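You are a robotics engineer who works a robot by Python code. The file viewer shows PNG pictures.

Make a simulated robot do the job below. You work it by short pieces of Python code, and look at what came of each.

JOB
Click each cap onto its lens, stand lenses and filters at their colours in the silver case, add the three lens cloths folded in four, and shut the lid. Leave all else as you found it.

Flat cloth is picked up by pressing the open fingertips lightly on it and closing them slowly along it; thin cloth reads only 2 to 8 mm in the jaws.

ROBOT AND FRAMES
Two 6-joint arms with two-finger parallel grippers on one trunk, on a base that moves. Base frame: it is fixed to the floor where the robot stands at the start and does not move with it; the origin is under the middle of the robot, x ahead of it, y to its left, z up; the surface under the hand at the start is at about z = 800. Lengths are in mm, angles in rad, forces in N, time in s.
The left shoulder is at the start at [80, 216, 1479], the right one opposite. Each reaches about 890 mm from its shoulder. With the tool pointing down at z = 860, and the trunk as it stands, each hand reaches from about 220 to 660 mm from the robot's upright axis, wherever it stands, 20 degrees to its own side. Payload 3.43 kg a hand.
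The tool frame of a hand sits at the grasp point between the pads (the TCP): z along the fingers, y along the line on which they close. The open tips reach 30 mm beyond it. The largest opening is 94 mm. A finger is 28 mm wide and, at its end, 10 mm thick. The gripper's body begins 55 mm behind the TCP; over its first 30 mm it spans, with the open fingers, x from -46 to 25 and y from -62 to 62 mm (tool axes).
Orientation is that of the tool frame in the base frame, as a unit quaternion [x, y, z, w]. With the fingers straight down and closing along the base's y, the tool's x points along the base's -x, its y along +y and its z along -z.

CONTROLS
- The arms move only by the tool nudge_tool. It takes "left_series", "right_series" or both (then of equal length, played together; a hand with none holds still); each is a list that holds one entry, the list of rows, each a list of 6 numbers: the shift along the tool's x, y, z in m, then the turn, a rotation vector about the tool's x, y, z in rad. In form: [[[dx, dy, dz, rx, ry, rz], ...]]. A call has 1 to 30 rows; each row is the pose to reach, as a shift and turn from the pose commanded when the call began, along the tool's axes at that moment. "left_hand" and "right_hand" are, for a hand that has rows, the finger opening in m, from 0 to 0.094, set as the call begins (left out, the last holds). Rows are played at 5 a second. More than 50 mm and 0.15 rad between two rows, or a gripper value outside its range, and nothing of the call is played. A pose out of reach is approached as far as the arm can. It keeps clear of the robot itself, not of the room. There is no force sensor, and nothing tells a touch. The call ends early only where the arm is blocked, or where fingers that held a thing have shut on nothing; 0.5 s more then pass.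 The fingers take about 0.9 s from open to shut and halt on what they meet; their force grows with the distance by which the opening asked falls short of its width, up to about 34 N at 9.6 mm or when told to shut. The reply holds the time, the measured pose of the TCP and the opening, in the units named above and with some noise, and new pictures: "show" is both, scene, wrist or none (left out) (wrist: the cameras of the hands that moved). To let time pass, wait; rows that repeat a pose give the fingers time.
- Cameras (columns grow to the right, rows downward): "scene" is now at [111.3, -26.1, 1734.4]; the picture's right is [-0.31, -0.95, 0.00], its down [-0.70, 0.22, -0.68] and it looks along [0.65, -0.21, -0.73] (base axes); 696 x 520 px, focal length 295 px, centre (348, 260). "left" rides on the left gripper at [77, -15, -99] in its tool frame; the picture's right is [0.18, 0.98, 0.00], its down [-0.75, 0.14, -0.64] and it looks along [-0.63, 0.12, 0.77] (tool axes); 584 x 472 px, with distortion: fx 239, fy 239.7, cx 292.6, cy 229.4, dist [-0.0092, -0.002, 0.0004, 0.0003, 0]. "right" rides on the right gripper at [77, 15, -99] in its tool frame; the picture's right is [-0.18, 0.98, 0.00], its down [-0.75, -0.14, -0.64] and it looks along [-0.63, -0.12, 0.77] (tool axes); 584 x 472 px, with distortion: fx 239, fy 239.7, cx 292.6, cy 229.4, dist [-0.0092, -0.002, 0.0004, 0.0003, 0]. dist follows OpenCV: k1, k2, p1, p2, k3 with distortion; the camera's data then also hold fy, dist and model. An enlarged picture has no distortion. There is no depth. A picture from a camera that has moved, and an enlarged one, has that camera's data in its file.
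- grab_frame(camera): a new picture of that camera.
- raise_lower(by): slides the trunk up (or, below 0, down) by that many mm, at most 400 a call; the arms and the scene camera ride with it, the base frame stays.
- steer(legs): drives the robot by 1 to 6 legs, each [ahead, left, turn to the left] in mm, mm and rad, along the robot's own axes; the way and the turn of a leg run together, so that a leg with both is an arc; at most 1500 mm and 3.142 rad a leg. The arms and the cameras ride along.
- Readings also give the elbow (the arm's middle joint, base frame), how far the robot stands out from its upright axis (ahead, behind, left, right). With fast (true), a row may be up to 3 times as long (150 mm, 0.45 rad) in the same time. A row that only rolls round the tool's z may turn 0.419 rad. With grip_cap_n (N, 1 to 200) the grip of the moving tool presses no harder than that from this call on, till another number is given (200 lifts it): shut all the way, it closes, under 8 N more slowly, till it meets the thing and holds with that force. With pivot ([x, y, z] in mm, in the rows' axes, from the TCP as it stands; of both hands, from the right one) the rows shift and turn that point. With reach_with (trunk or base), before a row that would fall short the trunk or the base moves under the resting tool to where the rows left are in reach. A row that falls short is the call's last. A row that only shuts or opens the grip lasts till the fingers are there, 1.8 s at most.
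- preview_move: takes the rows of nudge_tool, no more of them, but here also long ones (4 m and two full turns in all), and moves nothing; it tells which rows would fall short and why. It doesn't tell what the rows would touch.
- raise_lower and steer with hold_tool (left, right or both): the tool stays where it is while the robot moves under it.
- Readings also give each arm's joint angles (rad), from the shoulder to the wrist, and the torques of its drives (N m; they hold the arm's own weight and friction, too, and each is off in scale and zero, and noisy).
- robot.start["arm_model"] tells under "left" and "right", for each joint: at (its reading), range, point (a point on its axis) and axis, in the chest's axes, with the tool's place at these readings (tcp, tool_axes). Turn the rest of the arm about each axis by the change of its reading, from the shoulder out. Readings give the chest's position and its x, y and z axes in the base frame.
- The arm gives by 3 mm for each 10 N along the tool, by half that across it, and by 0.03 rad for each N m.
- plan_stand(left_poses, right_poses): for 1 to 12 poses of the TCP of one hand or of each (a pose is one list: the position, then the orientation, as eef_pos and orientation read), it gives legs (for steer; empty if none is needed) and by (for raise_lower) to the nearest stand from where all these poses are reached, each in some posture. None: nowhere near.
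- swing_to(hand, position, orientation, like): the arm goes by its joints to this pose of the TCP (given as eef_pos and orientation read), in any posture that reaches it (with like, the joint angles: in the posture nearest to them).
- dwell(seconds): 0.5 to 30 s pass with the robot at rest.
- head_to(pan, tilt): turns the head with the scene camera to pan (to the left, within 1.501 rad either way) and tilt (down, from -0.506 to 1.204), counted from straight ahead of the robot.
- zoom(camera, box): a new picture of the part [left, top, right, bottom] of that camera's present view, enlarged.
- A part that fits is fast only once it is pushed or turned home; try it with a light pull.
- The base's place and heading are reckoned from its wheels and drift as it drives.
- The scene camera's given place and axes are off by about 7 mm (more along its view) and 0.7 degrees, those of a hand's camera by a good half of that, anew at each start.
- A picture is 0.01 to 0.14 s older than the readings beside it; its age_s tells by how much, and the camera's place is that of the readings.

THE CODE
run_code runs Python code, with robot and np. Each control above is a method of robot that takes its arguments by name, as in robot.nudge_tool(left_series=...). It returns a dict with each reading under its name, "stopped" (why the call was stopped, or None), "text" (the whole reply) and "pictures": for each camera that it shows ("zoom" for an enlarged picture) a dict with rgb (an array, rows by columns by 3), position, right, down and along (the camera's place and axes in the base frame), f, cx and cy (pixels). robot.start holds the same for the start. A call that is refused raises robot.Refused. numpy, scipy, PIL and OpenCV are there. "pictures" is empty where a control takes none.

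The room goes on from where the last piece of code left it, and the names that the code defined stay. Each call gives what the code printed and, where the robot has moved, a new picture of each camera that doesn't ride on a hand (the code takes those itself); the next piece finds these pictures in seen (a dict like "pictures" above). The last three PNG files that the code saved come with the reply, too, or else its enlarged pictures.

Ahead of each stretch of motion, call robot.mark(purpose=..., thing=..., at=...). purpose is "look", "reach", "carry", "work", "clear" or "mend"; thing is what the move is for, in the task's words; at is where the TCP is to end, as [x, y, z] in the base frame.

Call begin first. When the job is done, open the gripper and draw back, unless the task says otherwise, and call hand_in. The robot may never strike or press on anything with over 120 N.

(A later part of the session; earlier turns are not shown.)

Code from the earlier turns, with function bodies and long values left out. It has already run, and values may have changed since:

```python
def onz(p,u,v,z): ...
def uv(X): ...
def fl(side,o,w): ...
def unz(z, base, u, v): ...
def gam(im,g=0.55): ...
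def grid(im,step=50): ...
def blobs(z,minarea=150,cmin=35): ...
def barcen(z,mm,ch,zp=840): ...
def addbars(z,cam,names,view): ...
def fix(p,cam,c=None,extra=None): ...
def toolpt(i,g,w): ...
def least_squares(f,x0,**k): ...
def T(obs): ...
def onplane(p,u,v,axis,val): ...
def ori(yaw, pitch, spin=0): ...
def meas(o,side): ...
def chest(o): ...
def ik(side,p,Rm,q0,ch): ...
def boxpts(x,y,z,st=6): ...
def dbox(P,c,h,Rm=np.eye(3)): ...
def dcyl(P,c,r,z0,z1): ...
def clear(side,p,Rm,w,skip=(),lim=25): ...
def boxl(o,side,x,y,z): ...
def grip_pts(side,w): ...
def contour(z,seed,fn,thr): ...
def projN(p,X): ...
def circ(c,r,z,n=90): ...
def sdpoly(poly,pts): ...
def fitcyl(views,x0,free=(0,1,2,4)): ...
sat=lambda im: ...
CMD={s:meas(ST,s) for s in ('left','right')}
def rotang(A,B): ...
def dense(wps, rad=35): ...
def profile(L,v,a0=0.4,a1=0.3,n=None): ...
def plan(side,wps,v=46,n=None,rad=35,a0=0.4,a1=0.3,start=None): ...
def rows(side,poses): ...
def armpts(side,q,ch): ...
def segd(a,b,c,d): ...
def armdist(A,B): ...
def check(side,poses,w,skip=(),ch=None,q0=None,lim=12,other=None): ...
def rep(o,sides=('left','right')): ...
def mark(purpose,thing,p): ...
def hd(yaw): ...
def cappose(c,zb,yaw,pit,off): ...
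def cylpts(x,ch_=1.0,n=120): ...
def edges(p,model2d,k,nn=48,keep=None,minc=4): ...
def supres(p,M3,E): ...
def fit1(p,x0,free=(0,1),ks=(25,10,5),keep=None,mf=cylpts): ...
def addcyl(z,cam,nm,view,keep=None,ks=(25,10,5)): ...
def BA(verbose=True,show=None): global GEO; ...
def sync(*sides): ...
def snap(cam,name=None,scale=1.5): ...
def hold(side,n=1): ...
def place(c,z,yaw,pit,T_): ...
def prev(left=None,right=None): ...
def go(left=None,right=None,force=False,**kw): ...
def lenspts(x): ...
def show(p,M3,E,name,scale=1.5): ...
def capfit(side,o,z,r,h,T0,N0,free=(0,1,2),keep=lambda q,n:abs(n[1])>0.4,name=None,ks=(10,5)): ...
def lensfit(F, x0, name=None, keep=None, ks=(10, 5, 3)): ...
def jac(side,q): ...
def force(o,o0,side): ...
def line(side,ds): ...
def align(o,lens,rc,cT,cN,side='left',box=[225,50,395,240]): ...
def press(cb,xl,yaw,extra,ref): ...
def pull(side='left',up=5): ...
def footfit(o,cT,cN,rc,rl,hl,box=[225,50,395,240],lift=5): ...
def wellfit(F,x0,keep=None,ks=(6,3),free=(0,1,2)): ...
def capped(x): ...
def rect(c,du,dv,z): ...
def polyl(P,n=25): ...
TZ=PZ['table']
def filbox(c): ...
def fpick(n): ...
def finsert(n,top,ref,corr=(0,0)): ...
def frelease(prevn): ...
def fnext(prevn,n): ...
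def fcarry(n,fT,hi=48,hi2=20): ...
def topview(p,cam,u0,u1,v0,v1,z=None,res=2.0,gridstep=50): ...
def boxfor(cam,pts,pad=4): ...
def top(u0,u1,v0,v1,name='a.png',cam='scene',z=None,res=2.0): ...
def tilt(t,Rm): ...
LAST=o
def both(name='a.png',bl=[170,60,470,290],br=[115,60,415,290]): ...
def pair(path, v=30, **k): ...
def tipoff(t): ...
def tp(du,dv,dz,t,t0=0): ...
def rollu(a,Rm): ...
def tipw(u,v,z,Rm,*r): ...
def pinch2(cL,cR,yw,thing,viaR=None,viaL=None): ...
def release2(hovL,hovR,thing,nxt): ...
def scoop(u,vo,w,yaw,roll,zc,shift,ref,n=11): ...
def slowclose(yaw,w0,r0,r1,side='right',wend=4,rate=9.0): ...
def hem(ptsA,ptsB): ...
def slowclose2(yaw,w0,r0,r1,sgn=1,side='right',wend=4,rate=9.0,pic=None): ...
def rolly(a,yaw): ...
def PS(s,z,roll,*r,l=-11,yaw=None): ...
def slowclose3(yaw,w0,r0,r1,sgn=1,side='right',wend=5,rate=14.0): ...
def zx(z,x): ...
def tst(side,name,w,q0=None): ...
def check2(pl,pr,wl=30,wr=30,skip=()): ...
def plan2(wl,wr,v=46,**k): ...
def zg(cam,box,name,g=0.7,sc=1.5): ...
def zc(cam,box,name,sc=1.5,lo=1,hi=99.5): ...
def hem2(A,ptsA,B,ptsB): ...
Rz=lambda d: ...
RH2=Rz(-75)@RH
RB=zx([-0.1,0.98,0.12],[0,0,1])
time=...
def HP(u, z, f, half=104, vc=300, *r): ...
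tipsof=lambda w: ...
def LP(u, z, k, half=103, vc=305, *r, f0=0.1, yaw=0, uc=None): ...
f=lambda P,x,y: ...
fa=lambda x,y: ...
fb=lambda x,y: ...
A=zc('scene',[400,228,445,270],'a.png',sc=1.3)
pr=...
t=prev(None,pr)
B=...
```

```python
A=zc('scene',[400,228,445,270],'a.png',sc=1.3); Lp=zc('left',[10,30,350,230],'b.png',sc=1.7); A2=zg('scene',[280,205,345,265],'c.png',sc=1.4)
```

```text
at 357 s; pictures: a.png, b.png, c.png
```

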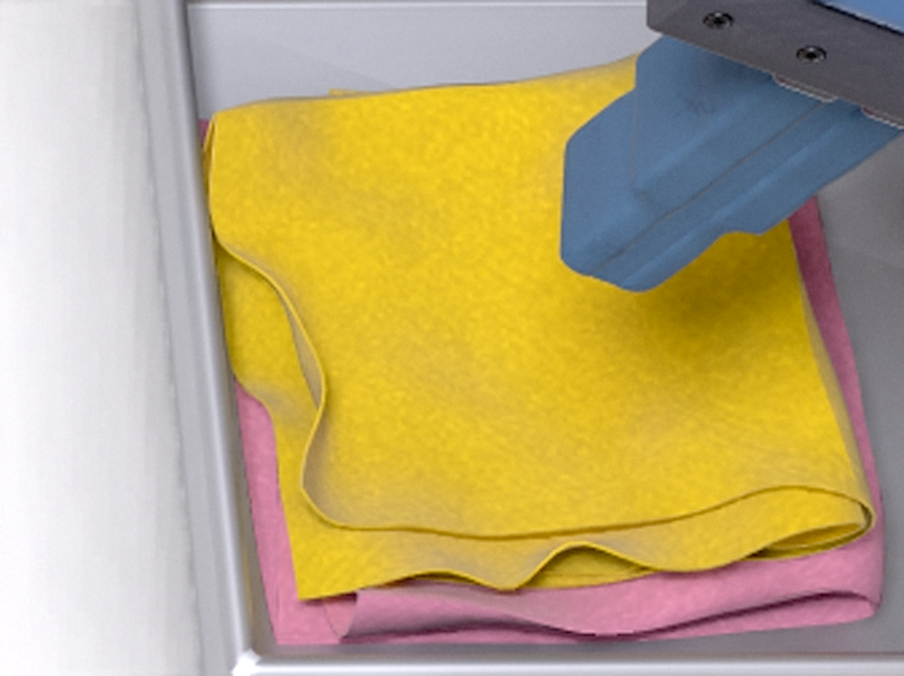

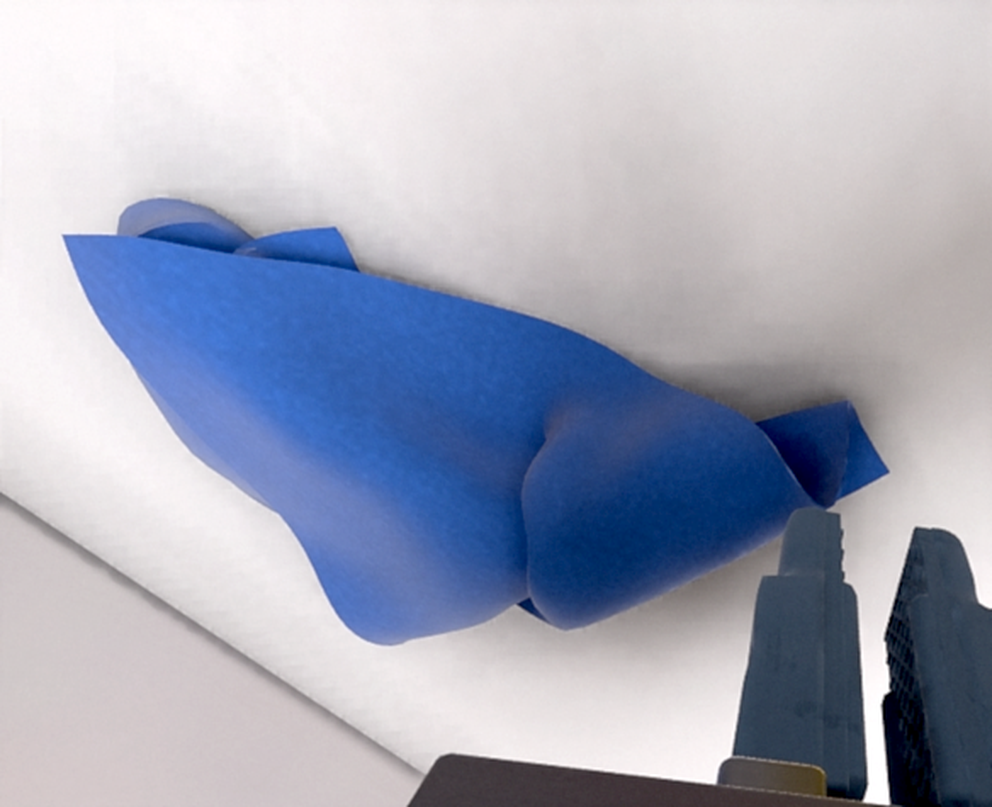

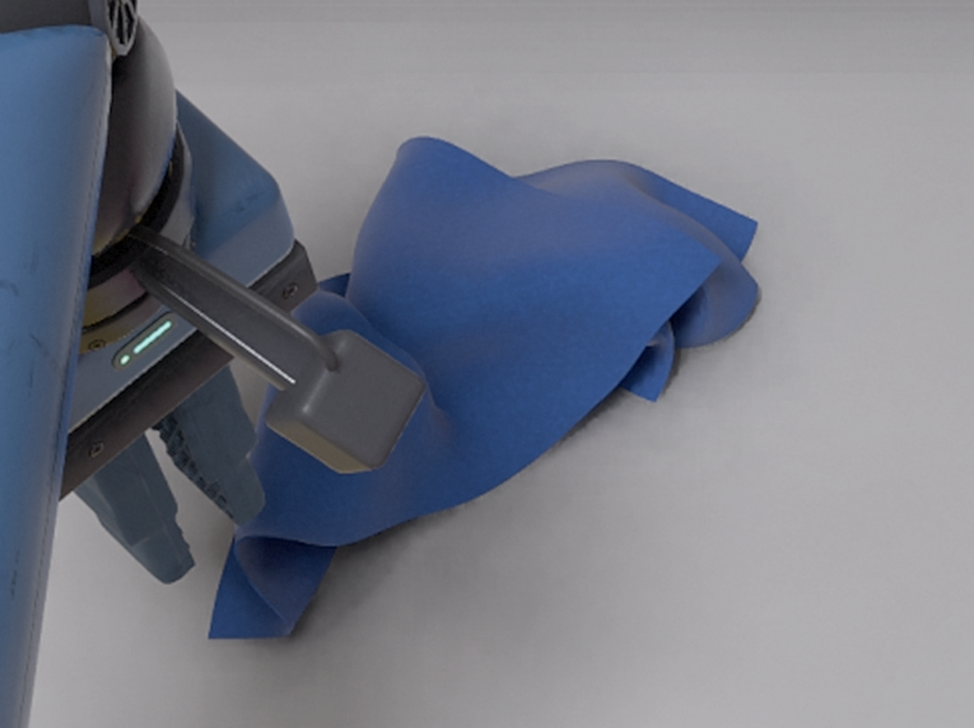

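```python
print('yellow far corner',T([fa(215,113),fb(508,509)]),T([fa(213,235),fb(470,435)]))
fl=lambda x,y:(Lp,x/1.7,y/1.7); f2=lambda x,y:(A2,x/1.4,y/1.4)
print('Q',T([f2(208,638),fl(889,471)])); print('fold',T([f2(290,634),fl(849,401)])); print('P',T([f2(720,260),fl(63,235)]))
print('edge2',uv(onz(Lp,838/1.7,498/1.7,801)),uv(onz(A2,232/1.4,545/1.4,801)))
hem2(A2,[(x/1.4,y/1.4) for x,y in [(290,634),(270,610),(250,585),(237,555),(245,537),(290,541),(340,545),(400,522)]],Lp,[(x/1.7,y/1.7) for x,y in [(849,401),(848,440),(840,480),(830,505),(812,497),(790,470),(760,428),(700,395),(620,355)]]);
```

```text
yellow far corner (array([851.4, 125.3, 839.8]), [0.8, 0.8]) (array([830.2, 125.2, 823.9]), [0.1, 0.1])
Q (array([789. , 524.1, 799.9]), [0.9, 0.9])
fold (array([786. , 499.8, 808.3]), [0.5, 0.5])
P (array([889.2, 381.6, 835.9]), [0.6, 0.6])
edge2 [804.8 521.3 801. ] [818.4 520.4 801. ]
(207.14285714285717, 452.8571428571429) [499. 239.] [786.9 500.6 806.7] [0. 0.]
(192.85714285714286, 435.7142857142857) [499. 258.] [790.  504.9 815.2] [0. 0.]
(178.57142857142858, 417.8571428571429) [495. 279.] [795.8 510.4 819.1] [0.1 0.1]
(169.2857142857143, 396.42857142857144) [488. 297.] [800.6 512.6 827.5] [0.1 0.1]
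(175.0, 383.5714285714286) [488. 297.] [795.3 506.3 846.6] [0.5 0.5]
(207.14285714285717, 386.42857142857144) [499. 259.] [778.1 488.5 875.8] [0. 0.]
(242.85714285714286, 389.28571428571433) [439. 247.] [806.  485.6 822.9] [0. 0.]
(285.7142857142857, 372.8571428571429) [397. 225.] [815.5 470.2 818.7] [0.1 0.1]
at 357 s; pictures: none, as the robot has not moved
```

```python
sync('left','right')
C1=np.array([789.,524.1]); dg=np.array([0.602,-0.799]); RgL=rolly(-0.05,37)
pl=plan('left',[tipw(*(C1-dg*12),TZ+34,RgL,10),tipw(*(C1-dg*8),TZ+10,RgL,6),tipw(*(C1+dg*9),TZ+5.5,RgL)],v=12,a1=0.22)
mark('reach','blue lens cloth',tipw(*(C1+dg*11),TZ+1,RgL)[0])
o=go(left=pl,lw=28,grip_cap_n=200); Oref=o
Lp=zg('left',[170,60,420,260],'a.png',sc=1)
```

```text
left at [793.4 518.2 833.8] err [-0.2  0.1 -0.7] rot [-1.8  1.9  2. ] w 28.0 q [-0.007, 0.382, 0.0, 1.011, 0.042, -1.363, 0.654]
t 359.1 stopped None chest z 1453.7
at 359 s; pictures: scene, a.png
```

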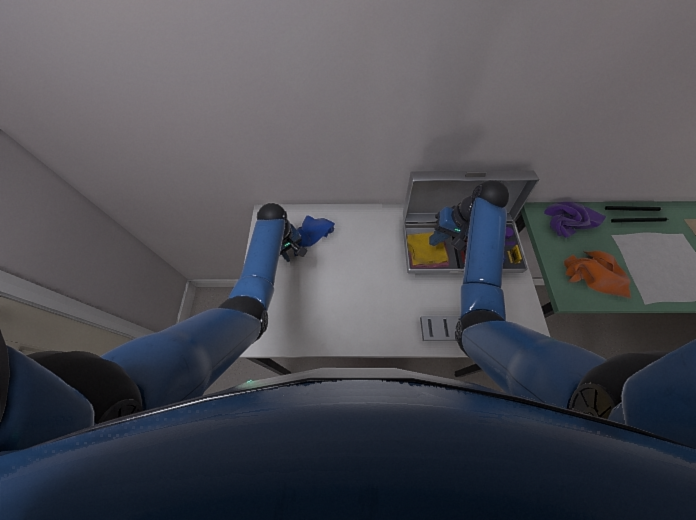

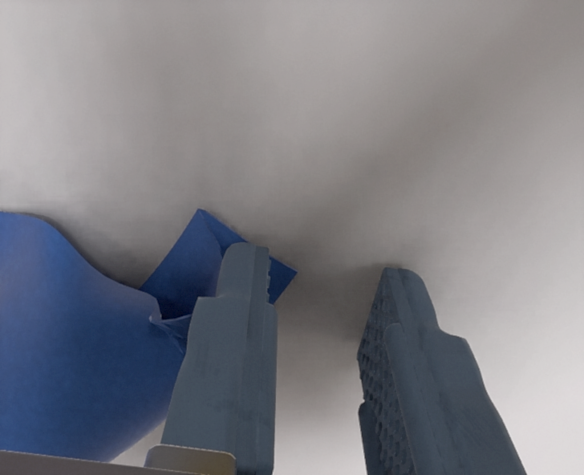

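```python
c=uv(onz(Lp,297,272,800.5))[:2]; t0=tipsof(meas(o,'left')); print(c,t0,(t0[:2]-c)@dg,(t0[:2]-c)@np.array([0.799,0.602]))
Lp=zc('left',[240,130,330,220],'a.png',sc=1.3); zg('right',boxfor('right',[(u,v,z) for u in (770,900) for v in (470,550) for z in (800,850)]),'b.png',sc=1.3)
G=grip_pts('left',2)['finger']; print(np.unique(np.round(G[:,2])),[ (z,np.abs(G[np.round(G[:,2])==z][:,1]).max()) for z in np.unique(np.round(G[:,2]))])
```

```text
[792.3 506.6] [794.2 516.9 803.8] -7.057395077311312 7.712935667913145
[-55. -51. -47. -43. -39. -35. -31. -27. -22. -18. -14. -10.  -6.  -2.
   2.   6.  10.  14.  18.  22.  26.  30.] [(np.float64(-55.0), np.float64(17.0)), (np.float64(-51.0), np.float64(17.0)), (np.float64(-47.0), np.float64(17.0)), (np.float64(-43.0), np.float64(17.0)), (np.float64(-39.0), np.float64(17.0)), (np.float64(-35.0), np.float64(17.0)), (np.float64(-31.0), np.float64(17.0)), (np.float64(-27.0), np.float64(17.0)), (np.float64(-22.0), np.float64(17.0)), (np.float64(-18.0), np.float64(17.0)), (np.float64(-14.0), np.float64(17.0)), (np.float64(-10.0), np.float64(17.0)), (np.float64(-6.0), np.float64(17.0)), (np.float64(-2.0), np.float64(17.0)), (np.float64(2.0), np.float64(17.0)), (np.float64(6.0), np.float64(17.0)), (np.float64(10.0), np.float64(17.0)), (np.float64(14.0), np.float64(12.0)), (np.float64(18.0), np.float64(12.0)), (np.float64(22.0), np.float64(12.0)), (np.float64(26.0), np.float64(12.0)), (np.float64(30.0), np.float64(12.0))]
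at 359 s; pictures: a.png, b.png
```

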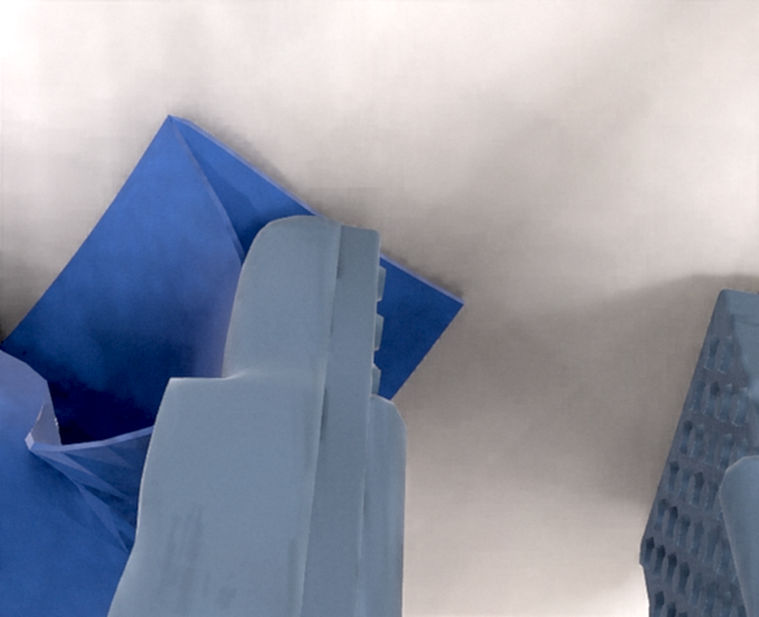

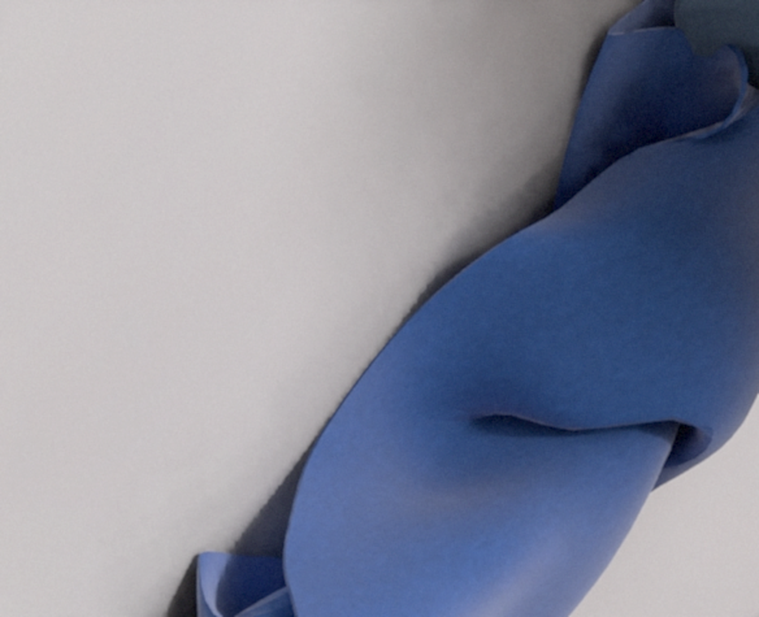

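```python
lt=np.array([0.799,0.602]); cc=c+dg*7+lt*4
Rp=rolly(-0.13,37); sync('left')
# outer fingertip is 7 mm from the centre line: 0.9 mm lower
pl=[tipw(*(cc-dg*8+lt*2),TZ+5.5,rolly(-0.08,37)),tipw(*(cc-dg*2),TZ+5.5,Rp),tipw(*cc,TZ+4.5,Rp),tipw(*cc,TZ+2.6,Rp),tipw(*cc,TZ+1.6,Rp)]
o=go(left=pl,lw=1.5); print(force(o,Oref,'left')[0])
zc('left',[220,120,350,230],'a.png',sc=1)
o=go(left=[tipw(*cc,TZ+2.0,rolly(-0.11,37)),tipw(*cc,TZ+2.2,rolly(-0.1,37))],lw=26); print(force(o,Oref,'left')[0])
Lp=zc('left',[220,120,350,230],'b.png',sc=1)
```

```text
left at [797.6 506.4 831.5] err [ 0.2 -0.2  1.1] rot [ 2.6 -0.8  2.9] w 0.0 q [-0.007, 0.367, 0.0, 1.025, 0.103, -1.311, 0.641]
t 360.9 stopped None chest z 1453.7
[ 0.2  0.  -1.4]
left at [797.8 505.3 832.7] err [-0.1 -0.5  1.6] rot [ 2.7 -4.2  2.6] w 26.0 q [-0.019, 0.375, 0.0, 1.014, 0.079, -1.323, 0.656]
t 361.6 stopped None chest z 1453.7
[ 0.3 -0.1 -2.3]
at 362 s; pictures: scene, a.png, b.png
```

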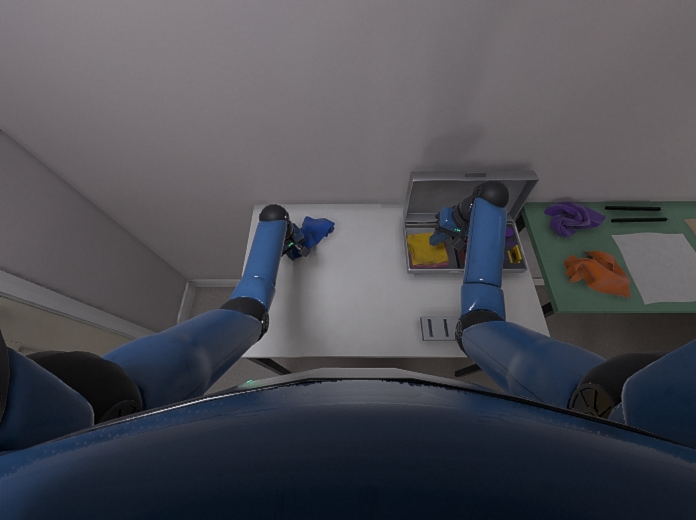

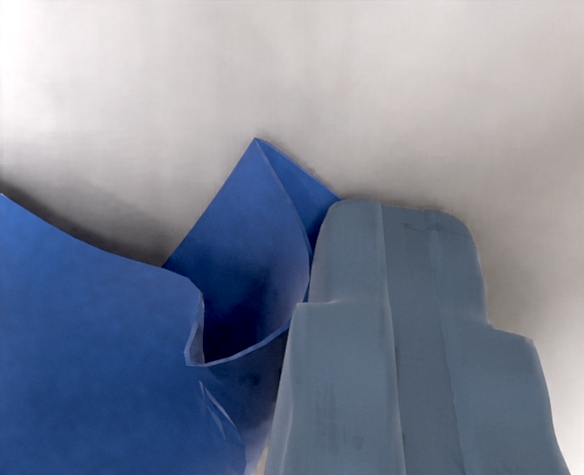

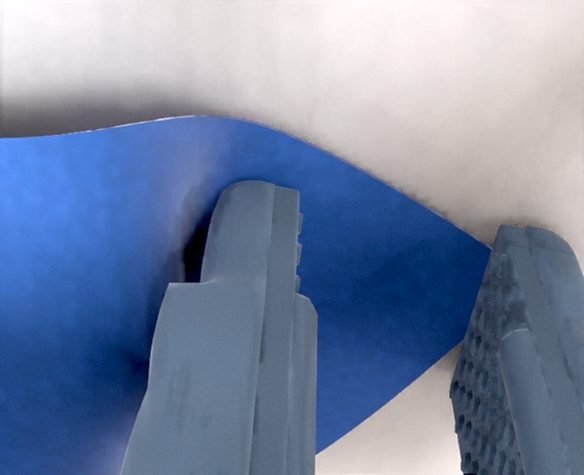

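```python
c2=cc-dg*8.0-lt*1.5; RgL=rolly(-0.025,37)
o=go(left=[tipw(*(cc-dg*1),TZ+6.0,rolly(-0.07,37)),tipw(*c2,TZ+4.5,RgL),tipw(*c2,TZ+1.5,RgL),tipw(*c2,TZ+0.3,RgL)]); print(force(o,Oref,'left')[0])
Lp=zc('left',[220,120,350,230],'a.png',sc=1)
o=slowclose3(37,26,-0.025,-0.04,sgn=-1,side='left',wend=2,rate=12)
o=go(left=hold('left'),lw=0,grip_cap_n=20,quiet=True); print(o['left_gripper_width'])
zc('left',[220,120,350,230],'b.png',sc=1)
```

```text
left at [793.7 509.1 831.1] err [ 0.5 -0.4  1.8] rot [-1.3 -0.4  2. ] w 26.0 q [-0.035, 0.4, 0.0, 0.974, 0.021, -1.358, 0.684]
t 362.6 stopped None chest z 1453.8
[ 1.2 -0.2 -4.3]
w 0.0 z 830.8 364.8
0.0
at 365 s; pictures: scene, a.png, b.png
```

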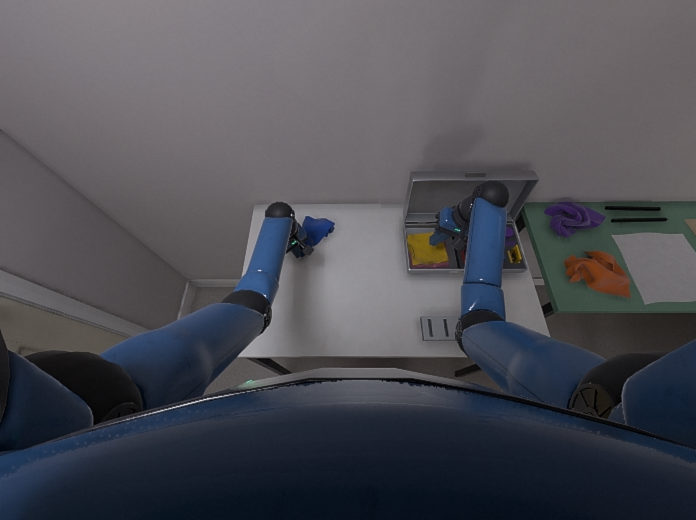

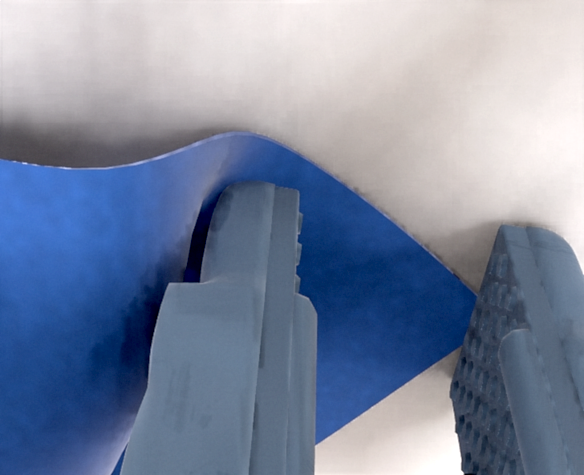

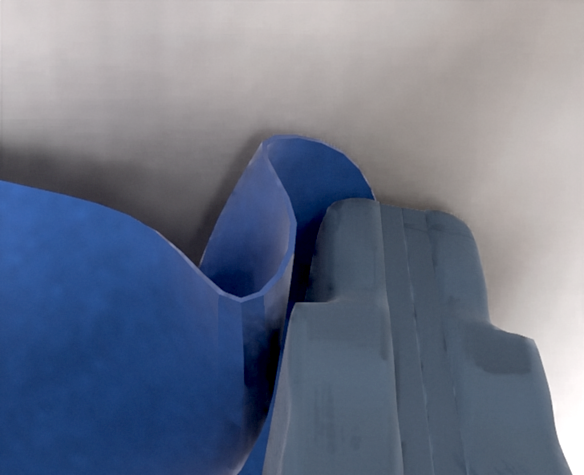

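```python
mark('mend','blue lens cloth',CMD['left'][0])
cc=tipsof(CMD['left'])[:2]
o=go(left=[tipw(*cc,TZ+0.9,rolly(-0.08,37)),tipw(*cc,TZ+1.2,rolly(-0.12,37))],lw=0)
o=go(left=[tipw(*cc,TZ+1.8,rolly(-0.11,37)),tipw(*cc,TZ+2.1,rolly(-0.1,37))],lw=26,grip_cap_n=200); print(force(o,Oref,'left')[0])
Lp=zc('left',[220,120,350,230],'b.png',sc=1)
```

```text
left at [799.1 502.5 831. ] err [0.3 0.2 1. ] rot [ 1.9 -3.3 -1.3] w 0.0 q [-0.017, 0.375, 0.0, 1.007, 0.096, -1.307, 0.649]
t 366.1 stopped None chest z 1453.7
left at [799.2 501.7 832.3] err [ 0.1 -0.1  1.3] rot [ 1.9 -2.6 -1.4] w 26.0 q [-0.026, 0.382, 0.0, 1.002, 0.079, -1.319, 0.661]
t 366.8 stopped None chest z 1453.7
[-0.1 -0.2 -2.6]
at 367 s; pictures: scene, b.png
```

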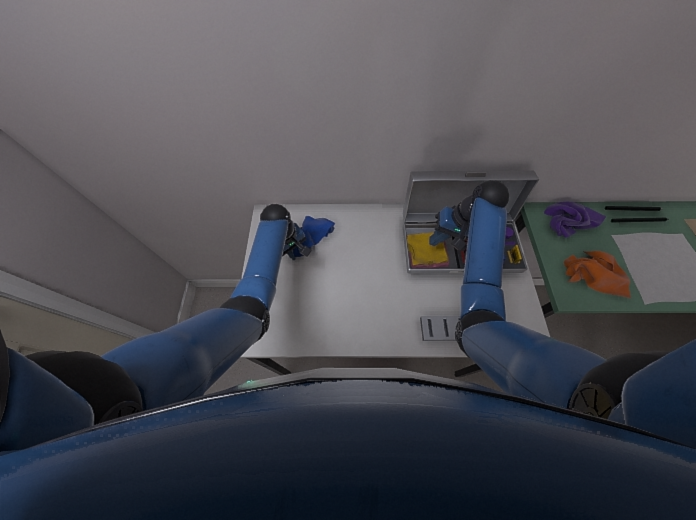

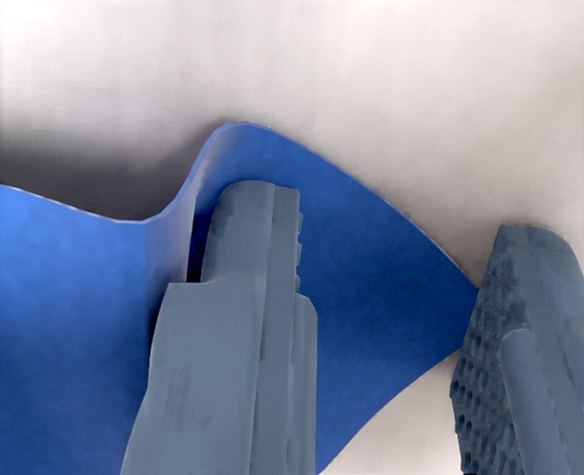

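```python
R0_=rolly(0.0,37)
o=go(left=[tipw(*cc,TZ+1.0,rolly(-0.05,37)),tipw(*cc,TZ+0.2,R0_),tipw(*cc,TZ-0.1,R0_)]); print(force(o,Oref,'left')[0])
o=go(left=hold('left',2),lw=0,grip_cap_n=7); zc('left',[220,120,350,230],'a.png',sc=1)
if o['left_gripper_width']>0.6:
    o=go(left=hold('left'),lw=0,grip_cap_n=20,quiet=True); print(o['left_gripper_width'])
    zc('left',[220,120,350,230],'b.png',sc=1)
```

```text
left at [801.1 499.4 830.9] err [0.2 0.1 2. ] rot [ 2.7 -5.3 -0.3] w 26.0 q [-0.063, 0.442, 0.0, 0.906, -0.002, -1.344, 0.716]
t 367.7 stopped None chest z 1453.7
[ 0.4  0.3 -2. ]
left at [801.5 499.  830.9] err [ 0.6 -0.3  2. ] rot [ 1.8  0.9 -2.2] w 1.6 q [-0.063, 0.447, 0.0, 0.897, -0.002, -1.346, 0.714]
t 370.4 stopped None chest z 1453.7
1.6
at 371 s; pictures: scene, a.png, b.png
```

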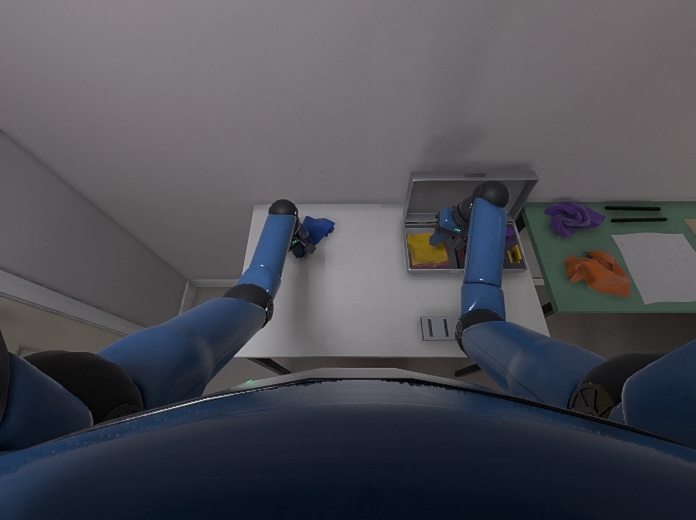

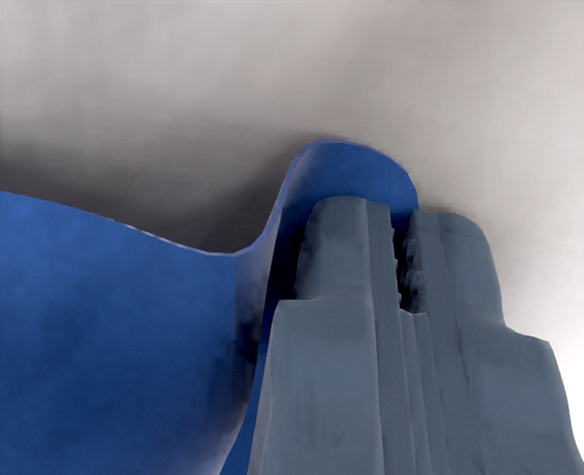

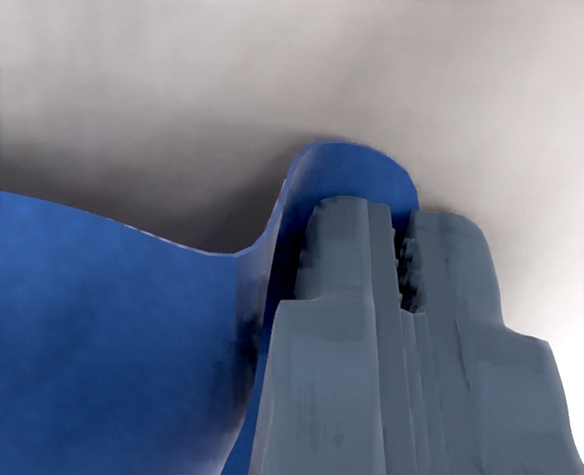

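```python
t0=tipsof(CMD['left'])
wl=[tipw(t0[0]-8,t0[1]+8,840,rolly(-0.12,36),15),tipw(770,455,980,rolly(-0.65,22),50),tipw(745,385,1178,RH2)]
wr=[tipw(715,150,960,zx([0.15,0.7,-0.7],[-0.8,0.4,0.4]),40),tipw(663,240,975,RB)]
pl,pr=plan2(wl,wr,v=42,a1=0.45); check2(pl,pr,2,44,('table','blue')); t=prev(pl,pr); print(t[:300])
if 'every row' in t:
    mark('work','blue lens cloth',pl[-1][0])
    o=go(left=pl,right=pr); time.sleep(1.0)
    snap('right','a.png',1.3); A=zg('scene',[275,175,405,305],'b.png',sc=1.3); snap('left','c.png',1.3)
```

```text
rows 18 ik 0.0 hands 218 arms 185 {}
 L q1 -0.05..0.18 el 0.98..1.84 wr -1.87..-1.37 roll 0.40..0.69 step 0.16
 R q1 0.23..0.30 el 0.94..1.66 wr -1.94..-1.78 roll 0.05..1.17 step 0.10
every row is in reach
left at [ 743.5  412.1 1189.5] err [-0.3 -0.9  0.9] rot [ 8.5  2.1 -1.4] w 1.6 q [0.169, 0.305, 0.0, 1.85, 1.318, -1.869, 0.604]
right at [666.5 210.3 972.6] err [ 0.5 -0.1  1.2] rot [ 7.2  2.  -2.3] w 0.0 q [0.237, 0.215, 0.0, 0.944, 1.553, -1.937, 1.18]
t 375.0 stopped None chest z 1453.7
at 377 s; pictures: scene, a.png, b.png, c.png
```

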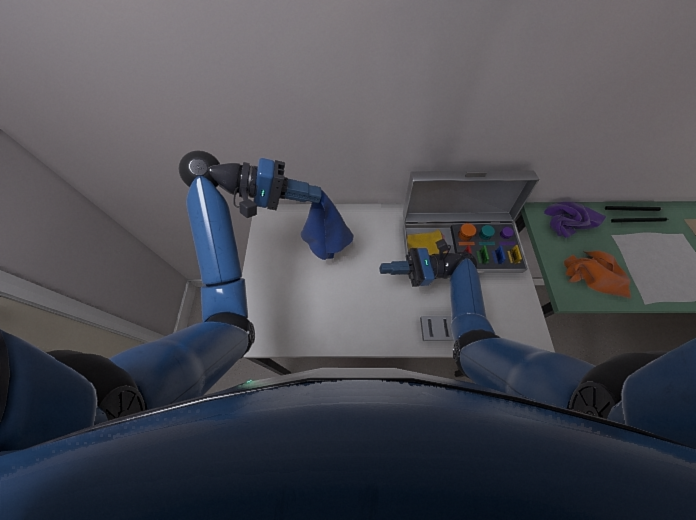

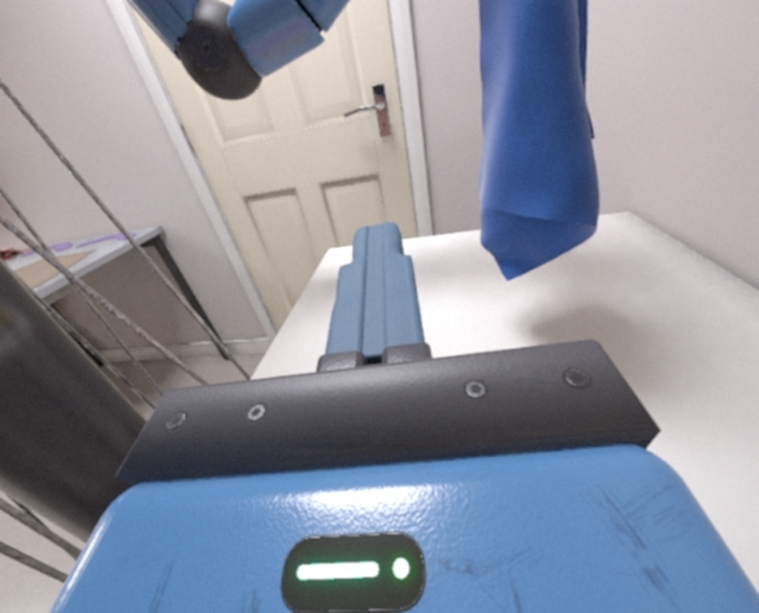

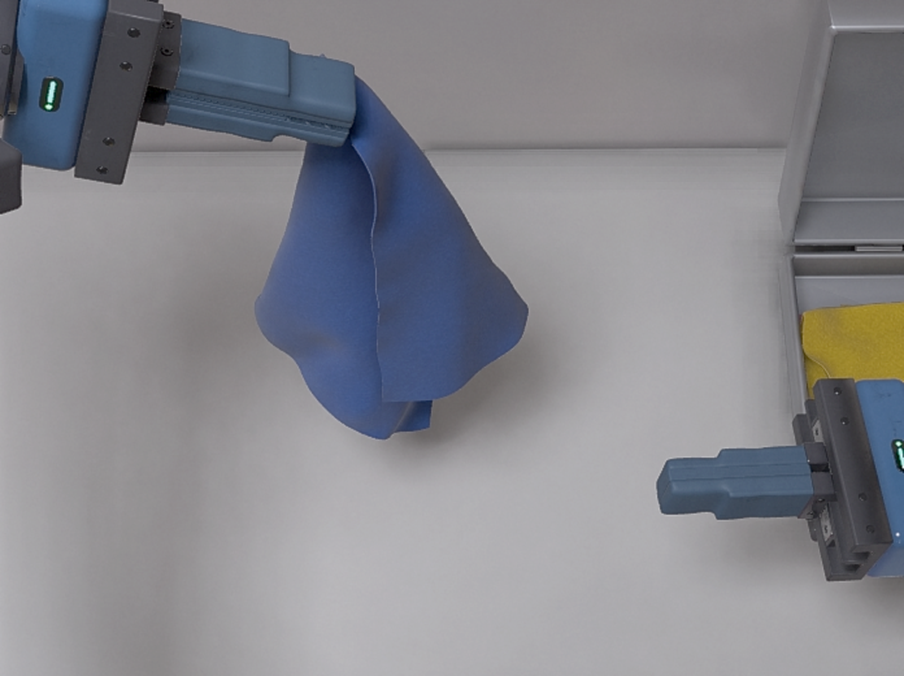

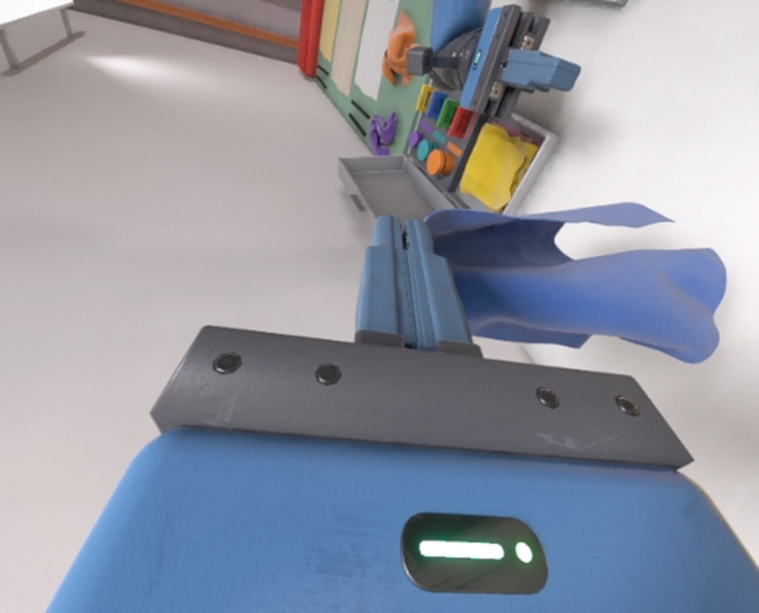

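```python
A=zc('scene',[295,195,365,268],'a.png',sc=1.3); Lp=zc('left',[320,130,580,300],'b.png',sc=1.5); B=zc('right',[330,0,520,230],'c.png',sc=1.2)
```

```text
at 379 s; pictures: a.png, b.png, c.png
```

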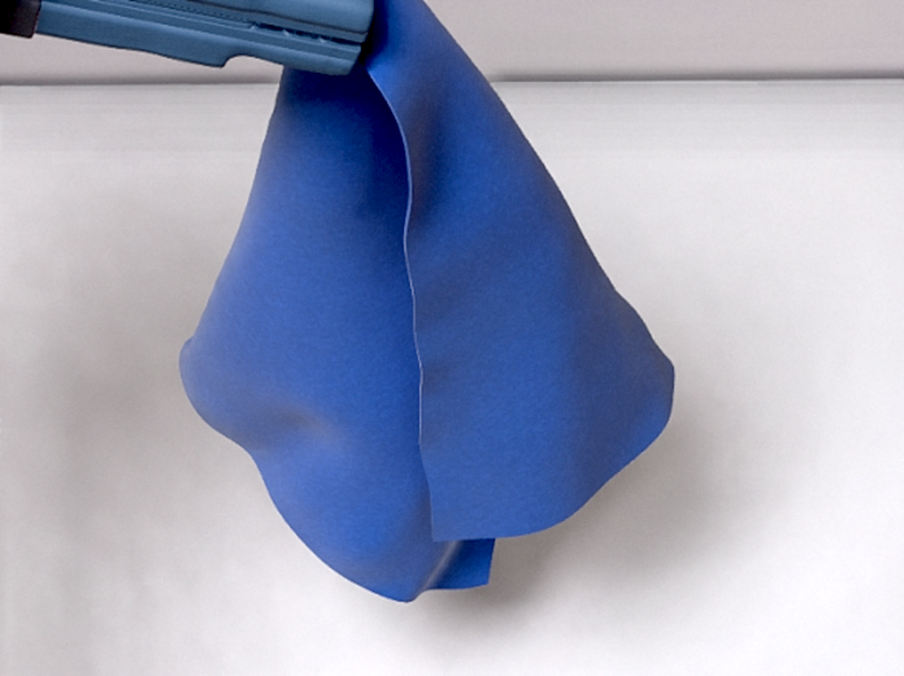

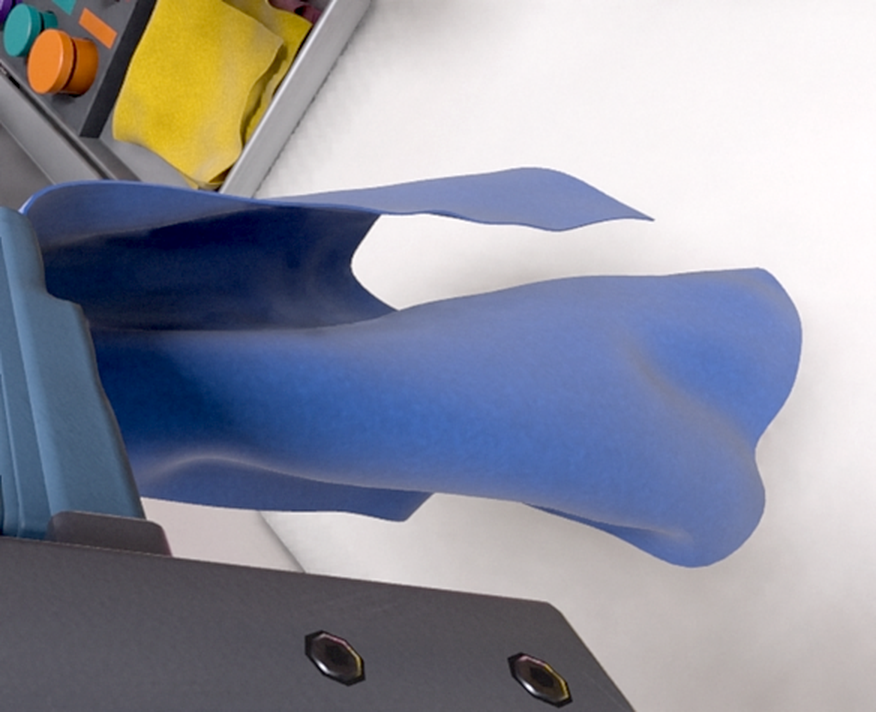

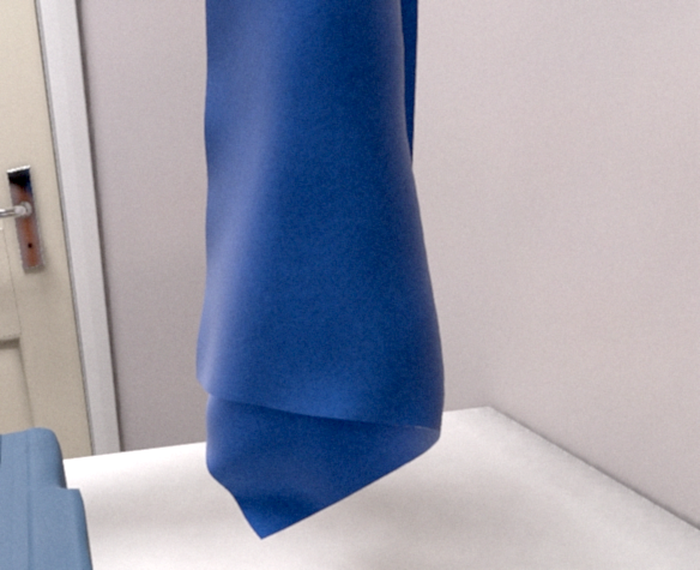

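```python
fa=lambda x,y:(A,x/1.3,y/1.3); fl=lambda x,y:(Lp,x/1.5,y/1.5); fb=lambda x,y:(B,x/1.2,y/1.2)
Pb=T([fa(433,541),fl(655,219)]); print('P',Pb); Pb=Pb[0]
hem2(A,[(x/1.3,y/1.3) for x,y in [(428,490),(421,445),(420,370),(408,240)]],Lp,[(x/1.5,y/1.5) for x,y in [(655,219),(600,222),(555,230),(500,225),(430,214),(380,212),(260,200),(100,182)]]); print()
hem2(A,[(x/1.3,y/1.3) for x,y in [(480,539),(530,533),(570,515)]],Lp,[(x/1.5,y/1.5) for x,y in [(655,219),(610,200),(570,176),(530,168),(480,172)]]); print()
print('diag',T([fa(488,584),fb(263,538)]))
hem2(A,[(x/1.3,y/1.3) for x,y in [(405,601),(340,575),(290,530),(250,452)]],Lp,[(x/1.5,y/1.5) for x,y in [(700,272),(760,268),(790,290),(802,340),(785,400),(756,450),(765,490),(740,545),(695,567)]]);
print(tipsof(meas(o,'left')))
```

```text
P (array([721.1, 382.1, 954.7]), [0.2, 0.2])
(329.2307692307692, 376.9230769230769) [397. 149.] [724.1 381.7 981.3] [0.1 0.1]
(323.8461538461538, 342.3076923076923) [362. 153.] [ 726.8  382.1 1003.3] [0.1 0.1]
(323.07692307692304, 284.6153846153846) [295. 144.] [ 727.   379.5 1043.7] [0. 0.]
(313.8461538461538, 184.6153846153846) [173. 133.] [ 727.7  378.  1105.4] [0.1 0.1]

(369.2307692307692, 414.6153846153846) [405. 132.] [722.9 367.8 952.8] [0. 0.]
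(407.6923076923077, 410.0) [372. 116.] [723.4 352.5 955.5] [0. 0.]
(438.46153846153845, 396.15384615384613) [341. 113.] [728.9 340.3 956.6] [0. 0.]

diag (array([750.8, 370.2, 871.4]), [1.2, 1.2])
(311.53846153846155, 462.30769230769226) [516. 280.] [793.5 407.2 772.8] [0. 0.]
(261.53846153846155, 442.3076923076923) [532. 214.] [732.5 415.1 911.3] [0. 0.]
(223.07692307692307, 407.6923076923077) [530. 209.] [721.8 424.7 961.5] [0. 0.]
(192.3076923076923, 347.6923076923077) [505. 337.] [779.8 447.  908.5] [0. 0.]
[ 744.6  384.2 1178.6]
at 379 s; pictures: none, as the robot has not moved
```

```python
Arel=Pb-np.array([744.6,384.2,1178.6])
def poses(th,Apos,alpha=22,up=22,back=0):
    Rl=Rz(th)@RH2; P=np.array(Apos)+Rz(th)@Arel
    az=np.radians(-90+alpha+th); zt=np.array([np.cos(az)*np.cos(np.radians(up)),np.sin(az)*np.cos(np.radians(up)),np.sin(np.radians(up))])
    Rr=zx(zt,[0,0,1]); tip=P+Rz(th)@np.array([0,-17,15.])-zt*back
    return tipw(*Apos,Rl),tipw(*tip,Rr),P
for th in (100,115,130,145):
  for Apos in ((790,400,1205),(770,440,1195)):
    a,b,P=poses(th,Apos)
    print('--',th,Apos,np.round(P)); qL=tst('left','',a); qR=tst('right','',b); ch=chest(LAST)
    print('arms',round(armdist(armpts('left',qL,ch),armpts('right',qR,ch))),'wristR',np.round(armpts('right',qR,ch)[2]),'wristL',np.round(armpts('left',qL,ch)[2]))
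```

```text
-- 100 (790, 400, 1205) [796. 377. 981.]
left  err 0.0 [-0.59, 0.08, 0.0, 2.26, -0.77, -1.35, 2.22] elbow [365.0, 497.0, 1095.0]
right  err 17.6 [-0.42, 0.18, 0.0, 0.87, 2.86, -0.91, 0.23] elbow [401.0, 142.0, 1104.0]
arms 123 wristR [638. 245. 914.] wristL [ 575.  352. 1288.]
-- 100 (770, 440, 1195) [776. 417. 971.]
left  err 0.0 [-0.52, -0.04, 0.0, 2.35, -0.71, -1.3, 2.19] elbow [332.0, 522.0, 1090.0]
right  err 32.6 [-0.49, 0.2, 0.0, 0.83, 2.86, -0.91, 0.2] elbow [403.0, 152.0, 1106.0]
arms 122 wristR [627. 269. 910.] wristL [ 555.  392. 1278.]
-- 115 (790, 400, 1205) [802. 380. 981.]
left  err 0.0 [-0.69, 0.19, 0.0, 2.1, -1.04, -1.53, 2.41] elbow [393.0, 466.0, 1105.0]
right  err 0.0 [-0.34, 0.29, 0.0, 0.68, 2.63, -1.09, 0.45] elbow [440.0, 148.0, 1117.0]
arms 124 wristR [669. 227. 908.] wristL [ 595.  299. 1288.]
-- 115 (770, 440, 1195) [782. 420. 971.]
left  err 0.0 [-0.63, 0.08, 0.0, 2.22, -1.0, -1.5, 2.39] elbow [364.0, 494.0, 1095.0]
right  err 0.0 [-0.46, 0.32, 0.0, 0.59, 2.76, -1.1, 0.32] elbow [443.0, 168.0, 1122.0]
arms 124 wristR [649. 267. 898.] wristL [ 575.  339. 1278.]
-- 130 (790, 400, 1205) [807. 383. 981.]
left  err 0.0 [-0.72, 0.32, 0.0, 1.91, -1.22, -1.71, 2.56] elbow [424.0, 433.0, 1122.0]
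right  err 3.7 [-0.25, 0.56, 0.0, 0.22, 2.36, -1.39, 0.56] elbow [525.0, 155.0, 1165.0]
arms 64 wristR [714. 201. 912.] wristL [ 628.  252. 1288.]
-- 130 (770, 440, 1195) [787. 423. 971.]
left  err 0.0 [-0.68, 0.21, 0.0, 2.04, -1.2, -1.69, 2.54] elbow [399.0, 462.0, 1107.0]
right  err 6.0 [-0.35, 0.54, 0.0, 0.22, 2.45, -1.35, 0.49] elbow [513.0, 176.0, 1162.0]
arms 71 wristR [693. 241. 905.] wristL [ 608.  292. 1278.]
-- 145 (790, 400, 1205) [810. 388. 981.]
left  err 0.0 [-0.72, 0.46, 0.0, 1.69, -1.34, -1.89, 2.71] elbow [457.0, 404.0, 1146.0]
right  err 25.7 [-0.19, 0.61, 0.0, 0.22, 2.12, -1.46, 0.74] elbow [542.0, 147.0, 1178.0]
arms 48 wristR [748. 186. 936.] wristL [ 672.  215. 1288.]
-- 145 (770, 440, 1195) [790. 428. 971.]
left  err 0.0 [-0.68, 0.35, 0.0, 1.83, -1.33, -1.87, 2.67] elbow [434.0, 433.0, 1126.0]
right  err 26.5 [-0.29, 0.59, 0.0, 0.22, 2.19, -1.41, 0.69] elbow [532.0, 167.0, 1174.0]
arms 54 wristR [728. 224. 927.] wristL [ 652.  255. 1278.]
at 379 s; pictures: none, as the robot has not moved
```

```python
a,b,P=poses(115,(785,375,1205)); RB3=b[1]; print(np.round(P),np.round(tipsof(b)))
wl=[tipw(775,385,1195,Rz(57)@RH2,40),a]; wr=[tipw(742,278,958,RB3)]
pl,pr=plan2(wl,wr,v=42,a1=0.5); check2(pl,pr,2,26); t=prev(pl,pr); print(t[:300])
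if 'every row' in t:
    mark('reach','blue lens cloth',b[0])
    o=go(left=pl,right=pr,rw=26); time.sleep(1.2)
    snap('right','a.png',1.3); A=zg('scene',[285,165,415,295],'b.png',sc=1.3); snap('left','c.png',1.3)
```

```text
[797. 355. 981.] [812. 362. 996.]
rows 18 ik 0.0 hands 221 arms 181 {'rwrist-rack': (-3.6, 16)}
 L q1 -0.74..0.17 el 1.88..2.39 wr -1.83..-1.12 roll 0.62..2.44 step 0.23
 R q1 -0.06..0.24 el 0.85..0.96 wr -1.92..-1.27 roll 0.61..1.17 step 0.08
every row is in reach
left at [ 758.9  361.3 1215.7] err [-1.2 -0.8  0.1] rot [ 5.4 -2.8 -3. ] w 1.6 q [-0.749, 0.222, 0.0, 2.061, -1.084, -1.566, 2.442]
right at [722.9 257.9 947.7] err [-0.2  0.3  0.9] rot [ 6.5 -1.  -0.6] w 26.0 q [-0.066, 0.056, 0.0, 0.855, 2.412, -1.269, 0.607]
t 383.1 stopped None chest z 1453.7
at 385 s; pictures: scene, a.png, b.png, c.png
```

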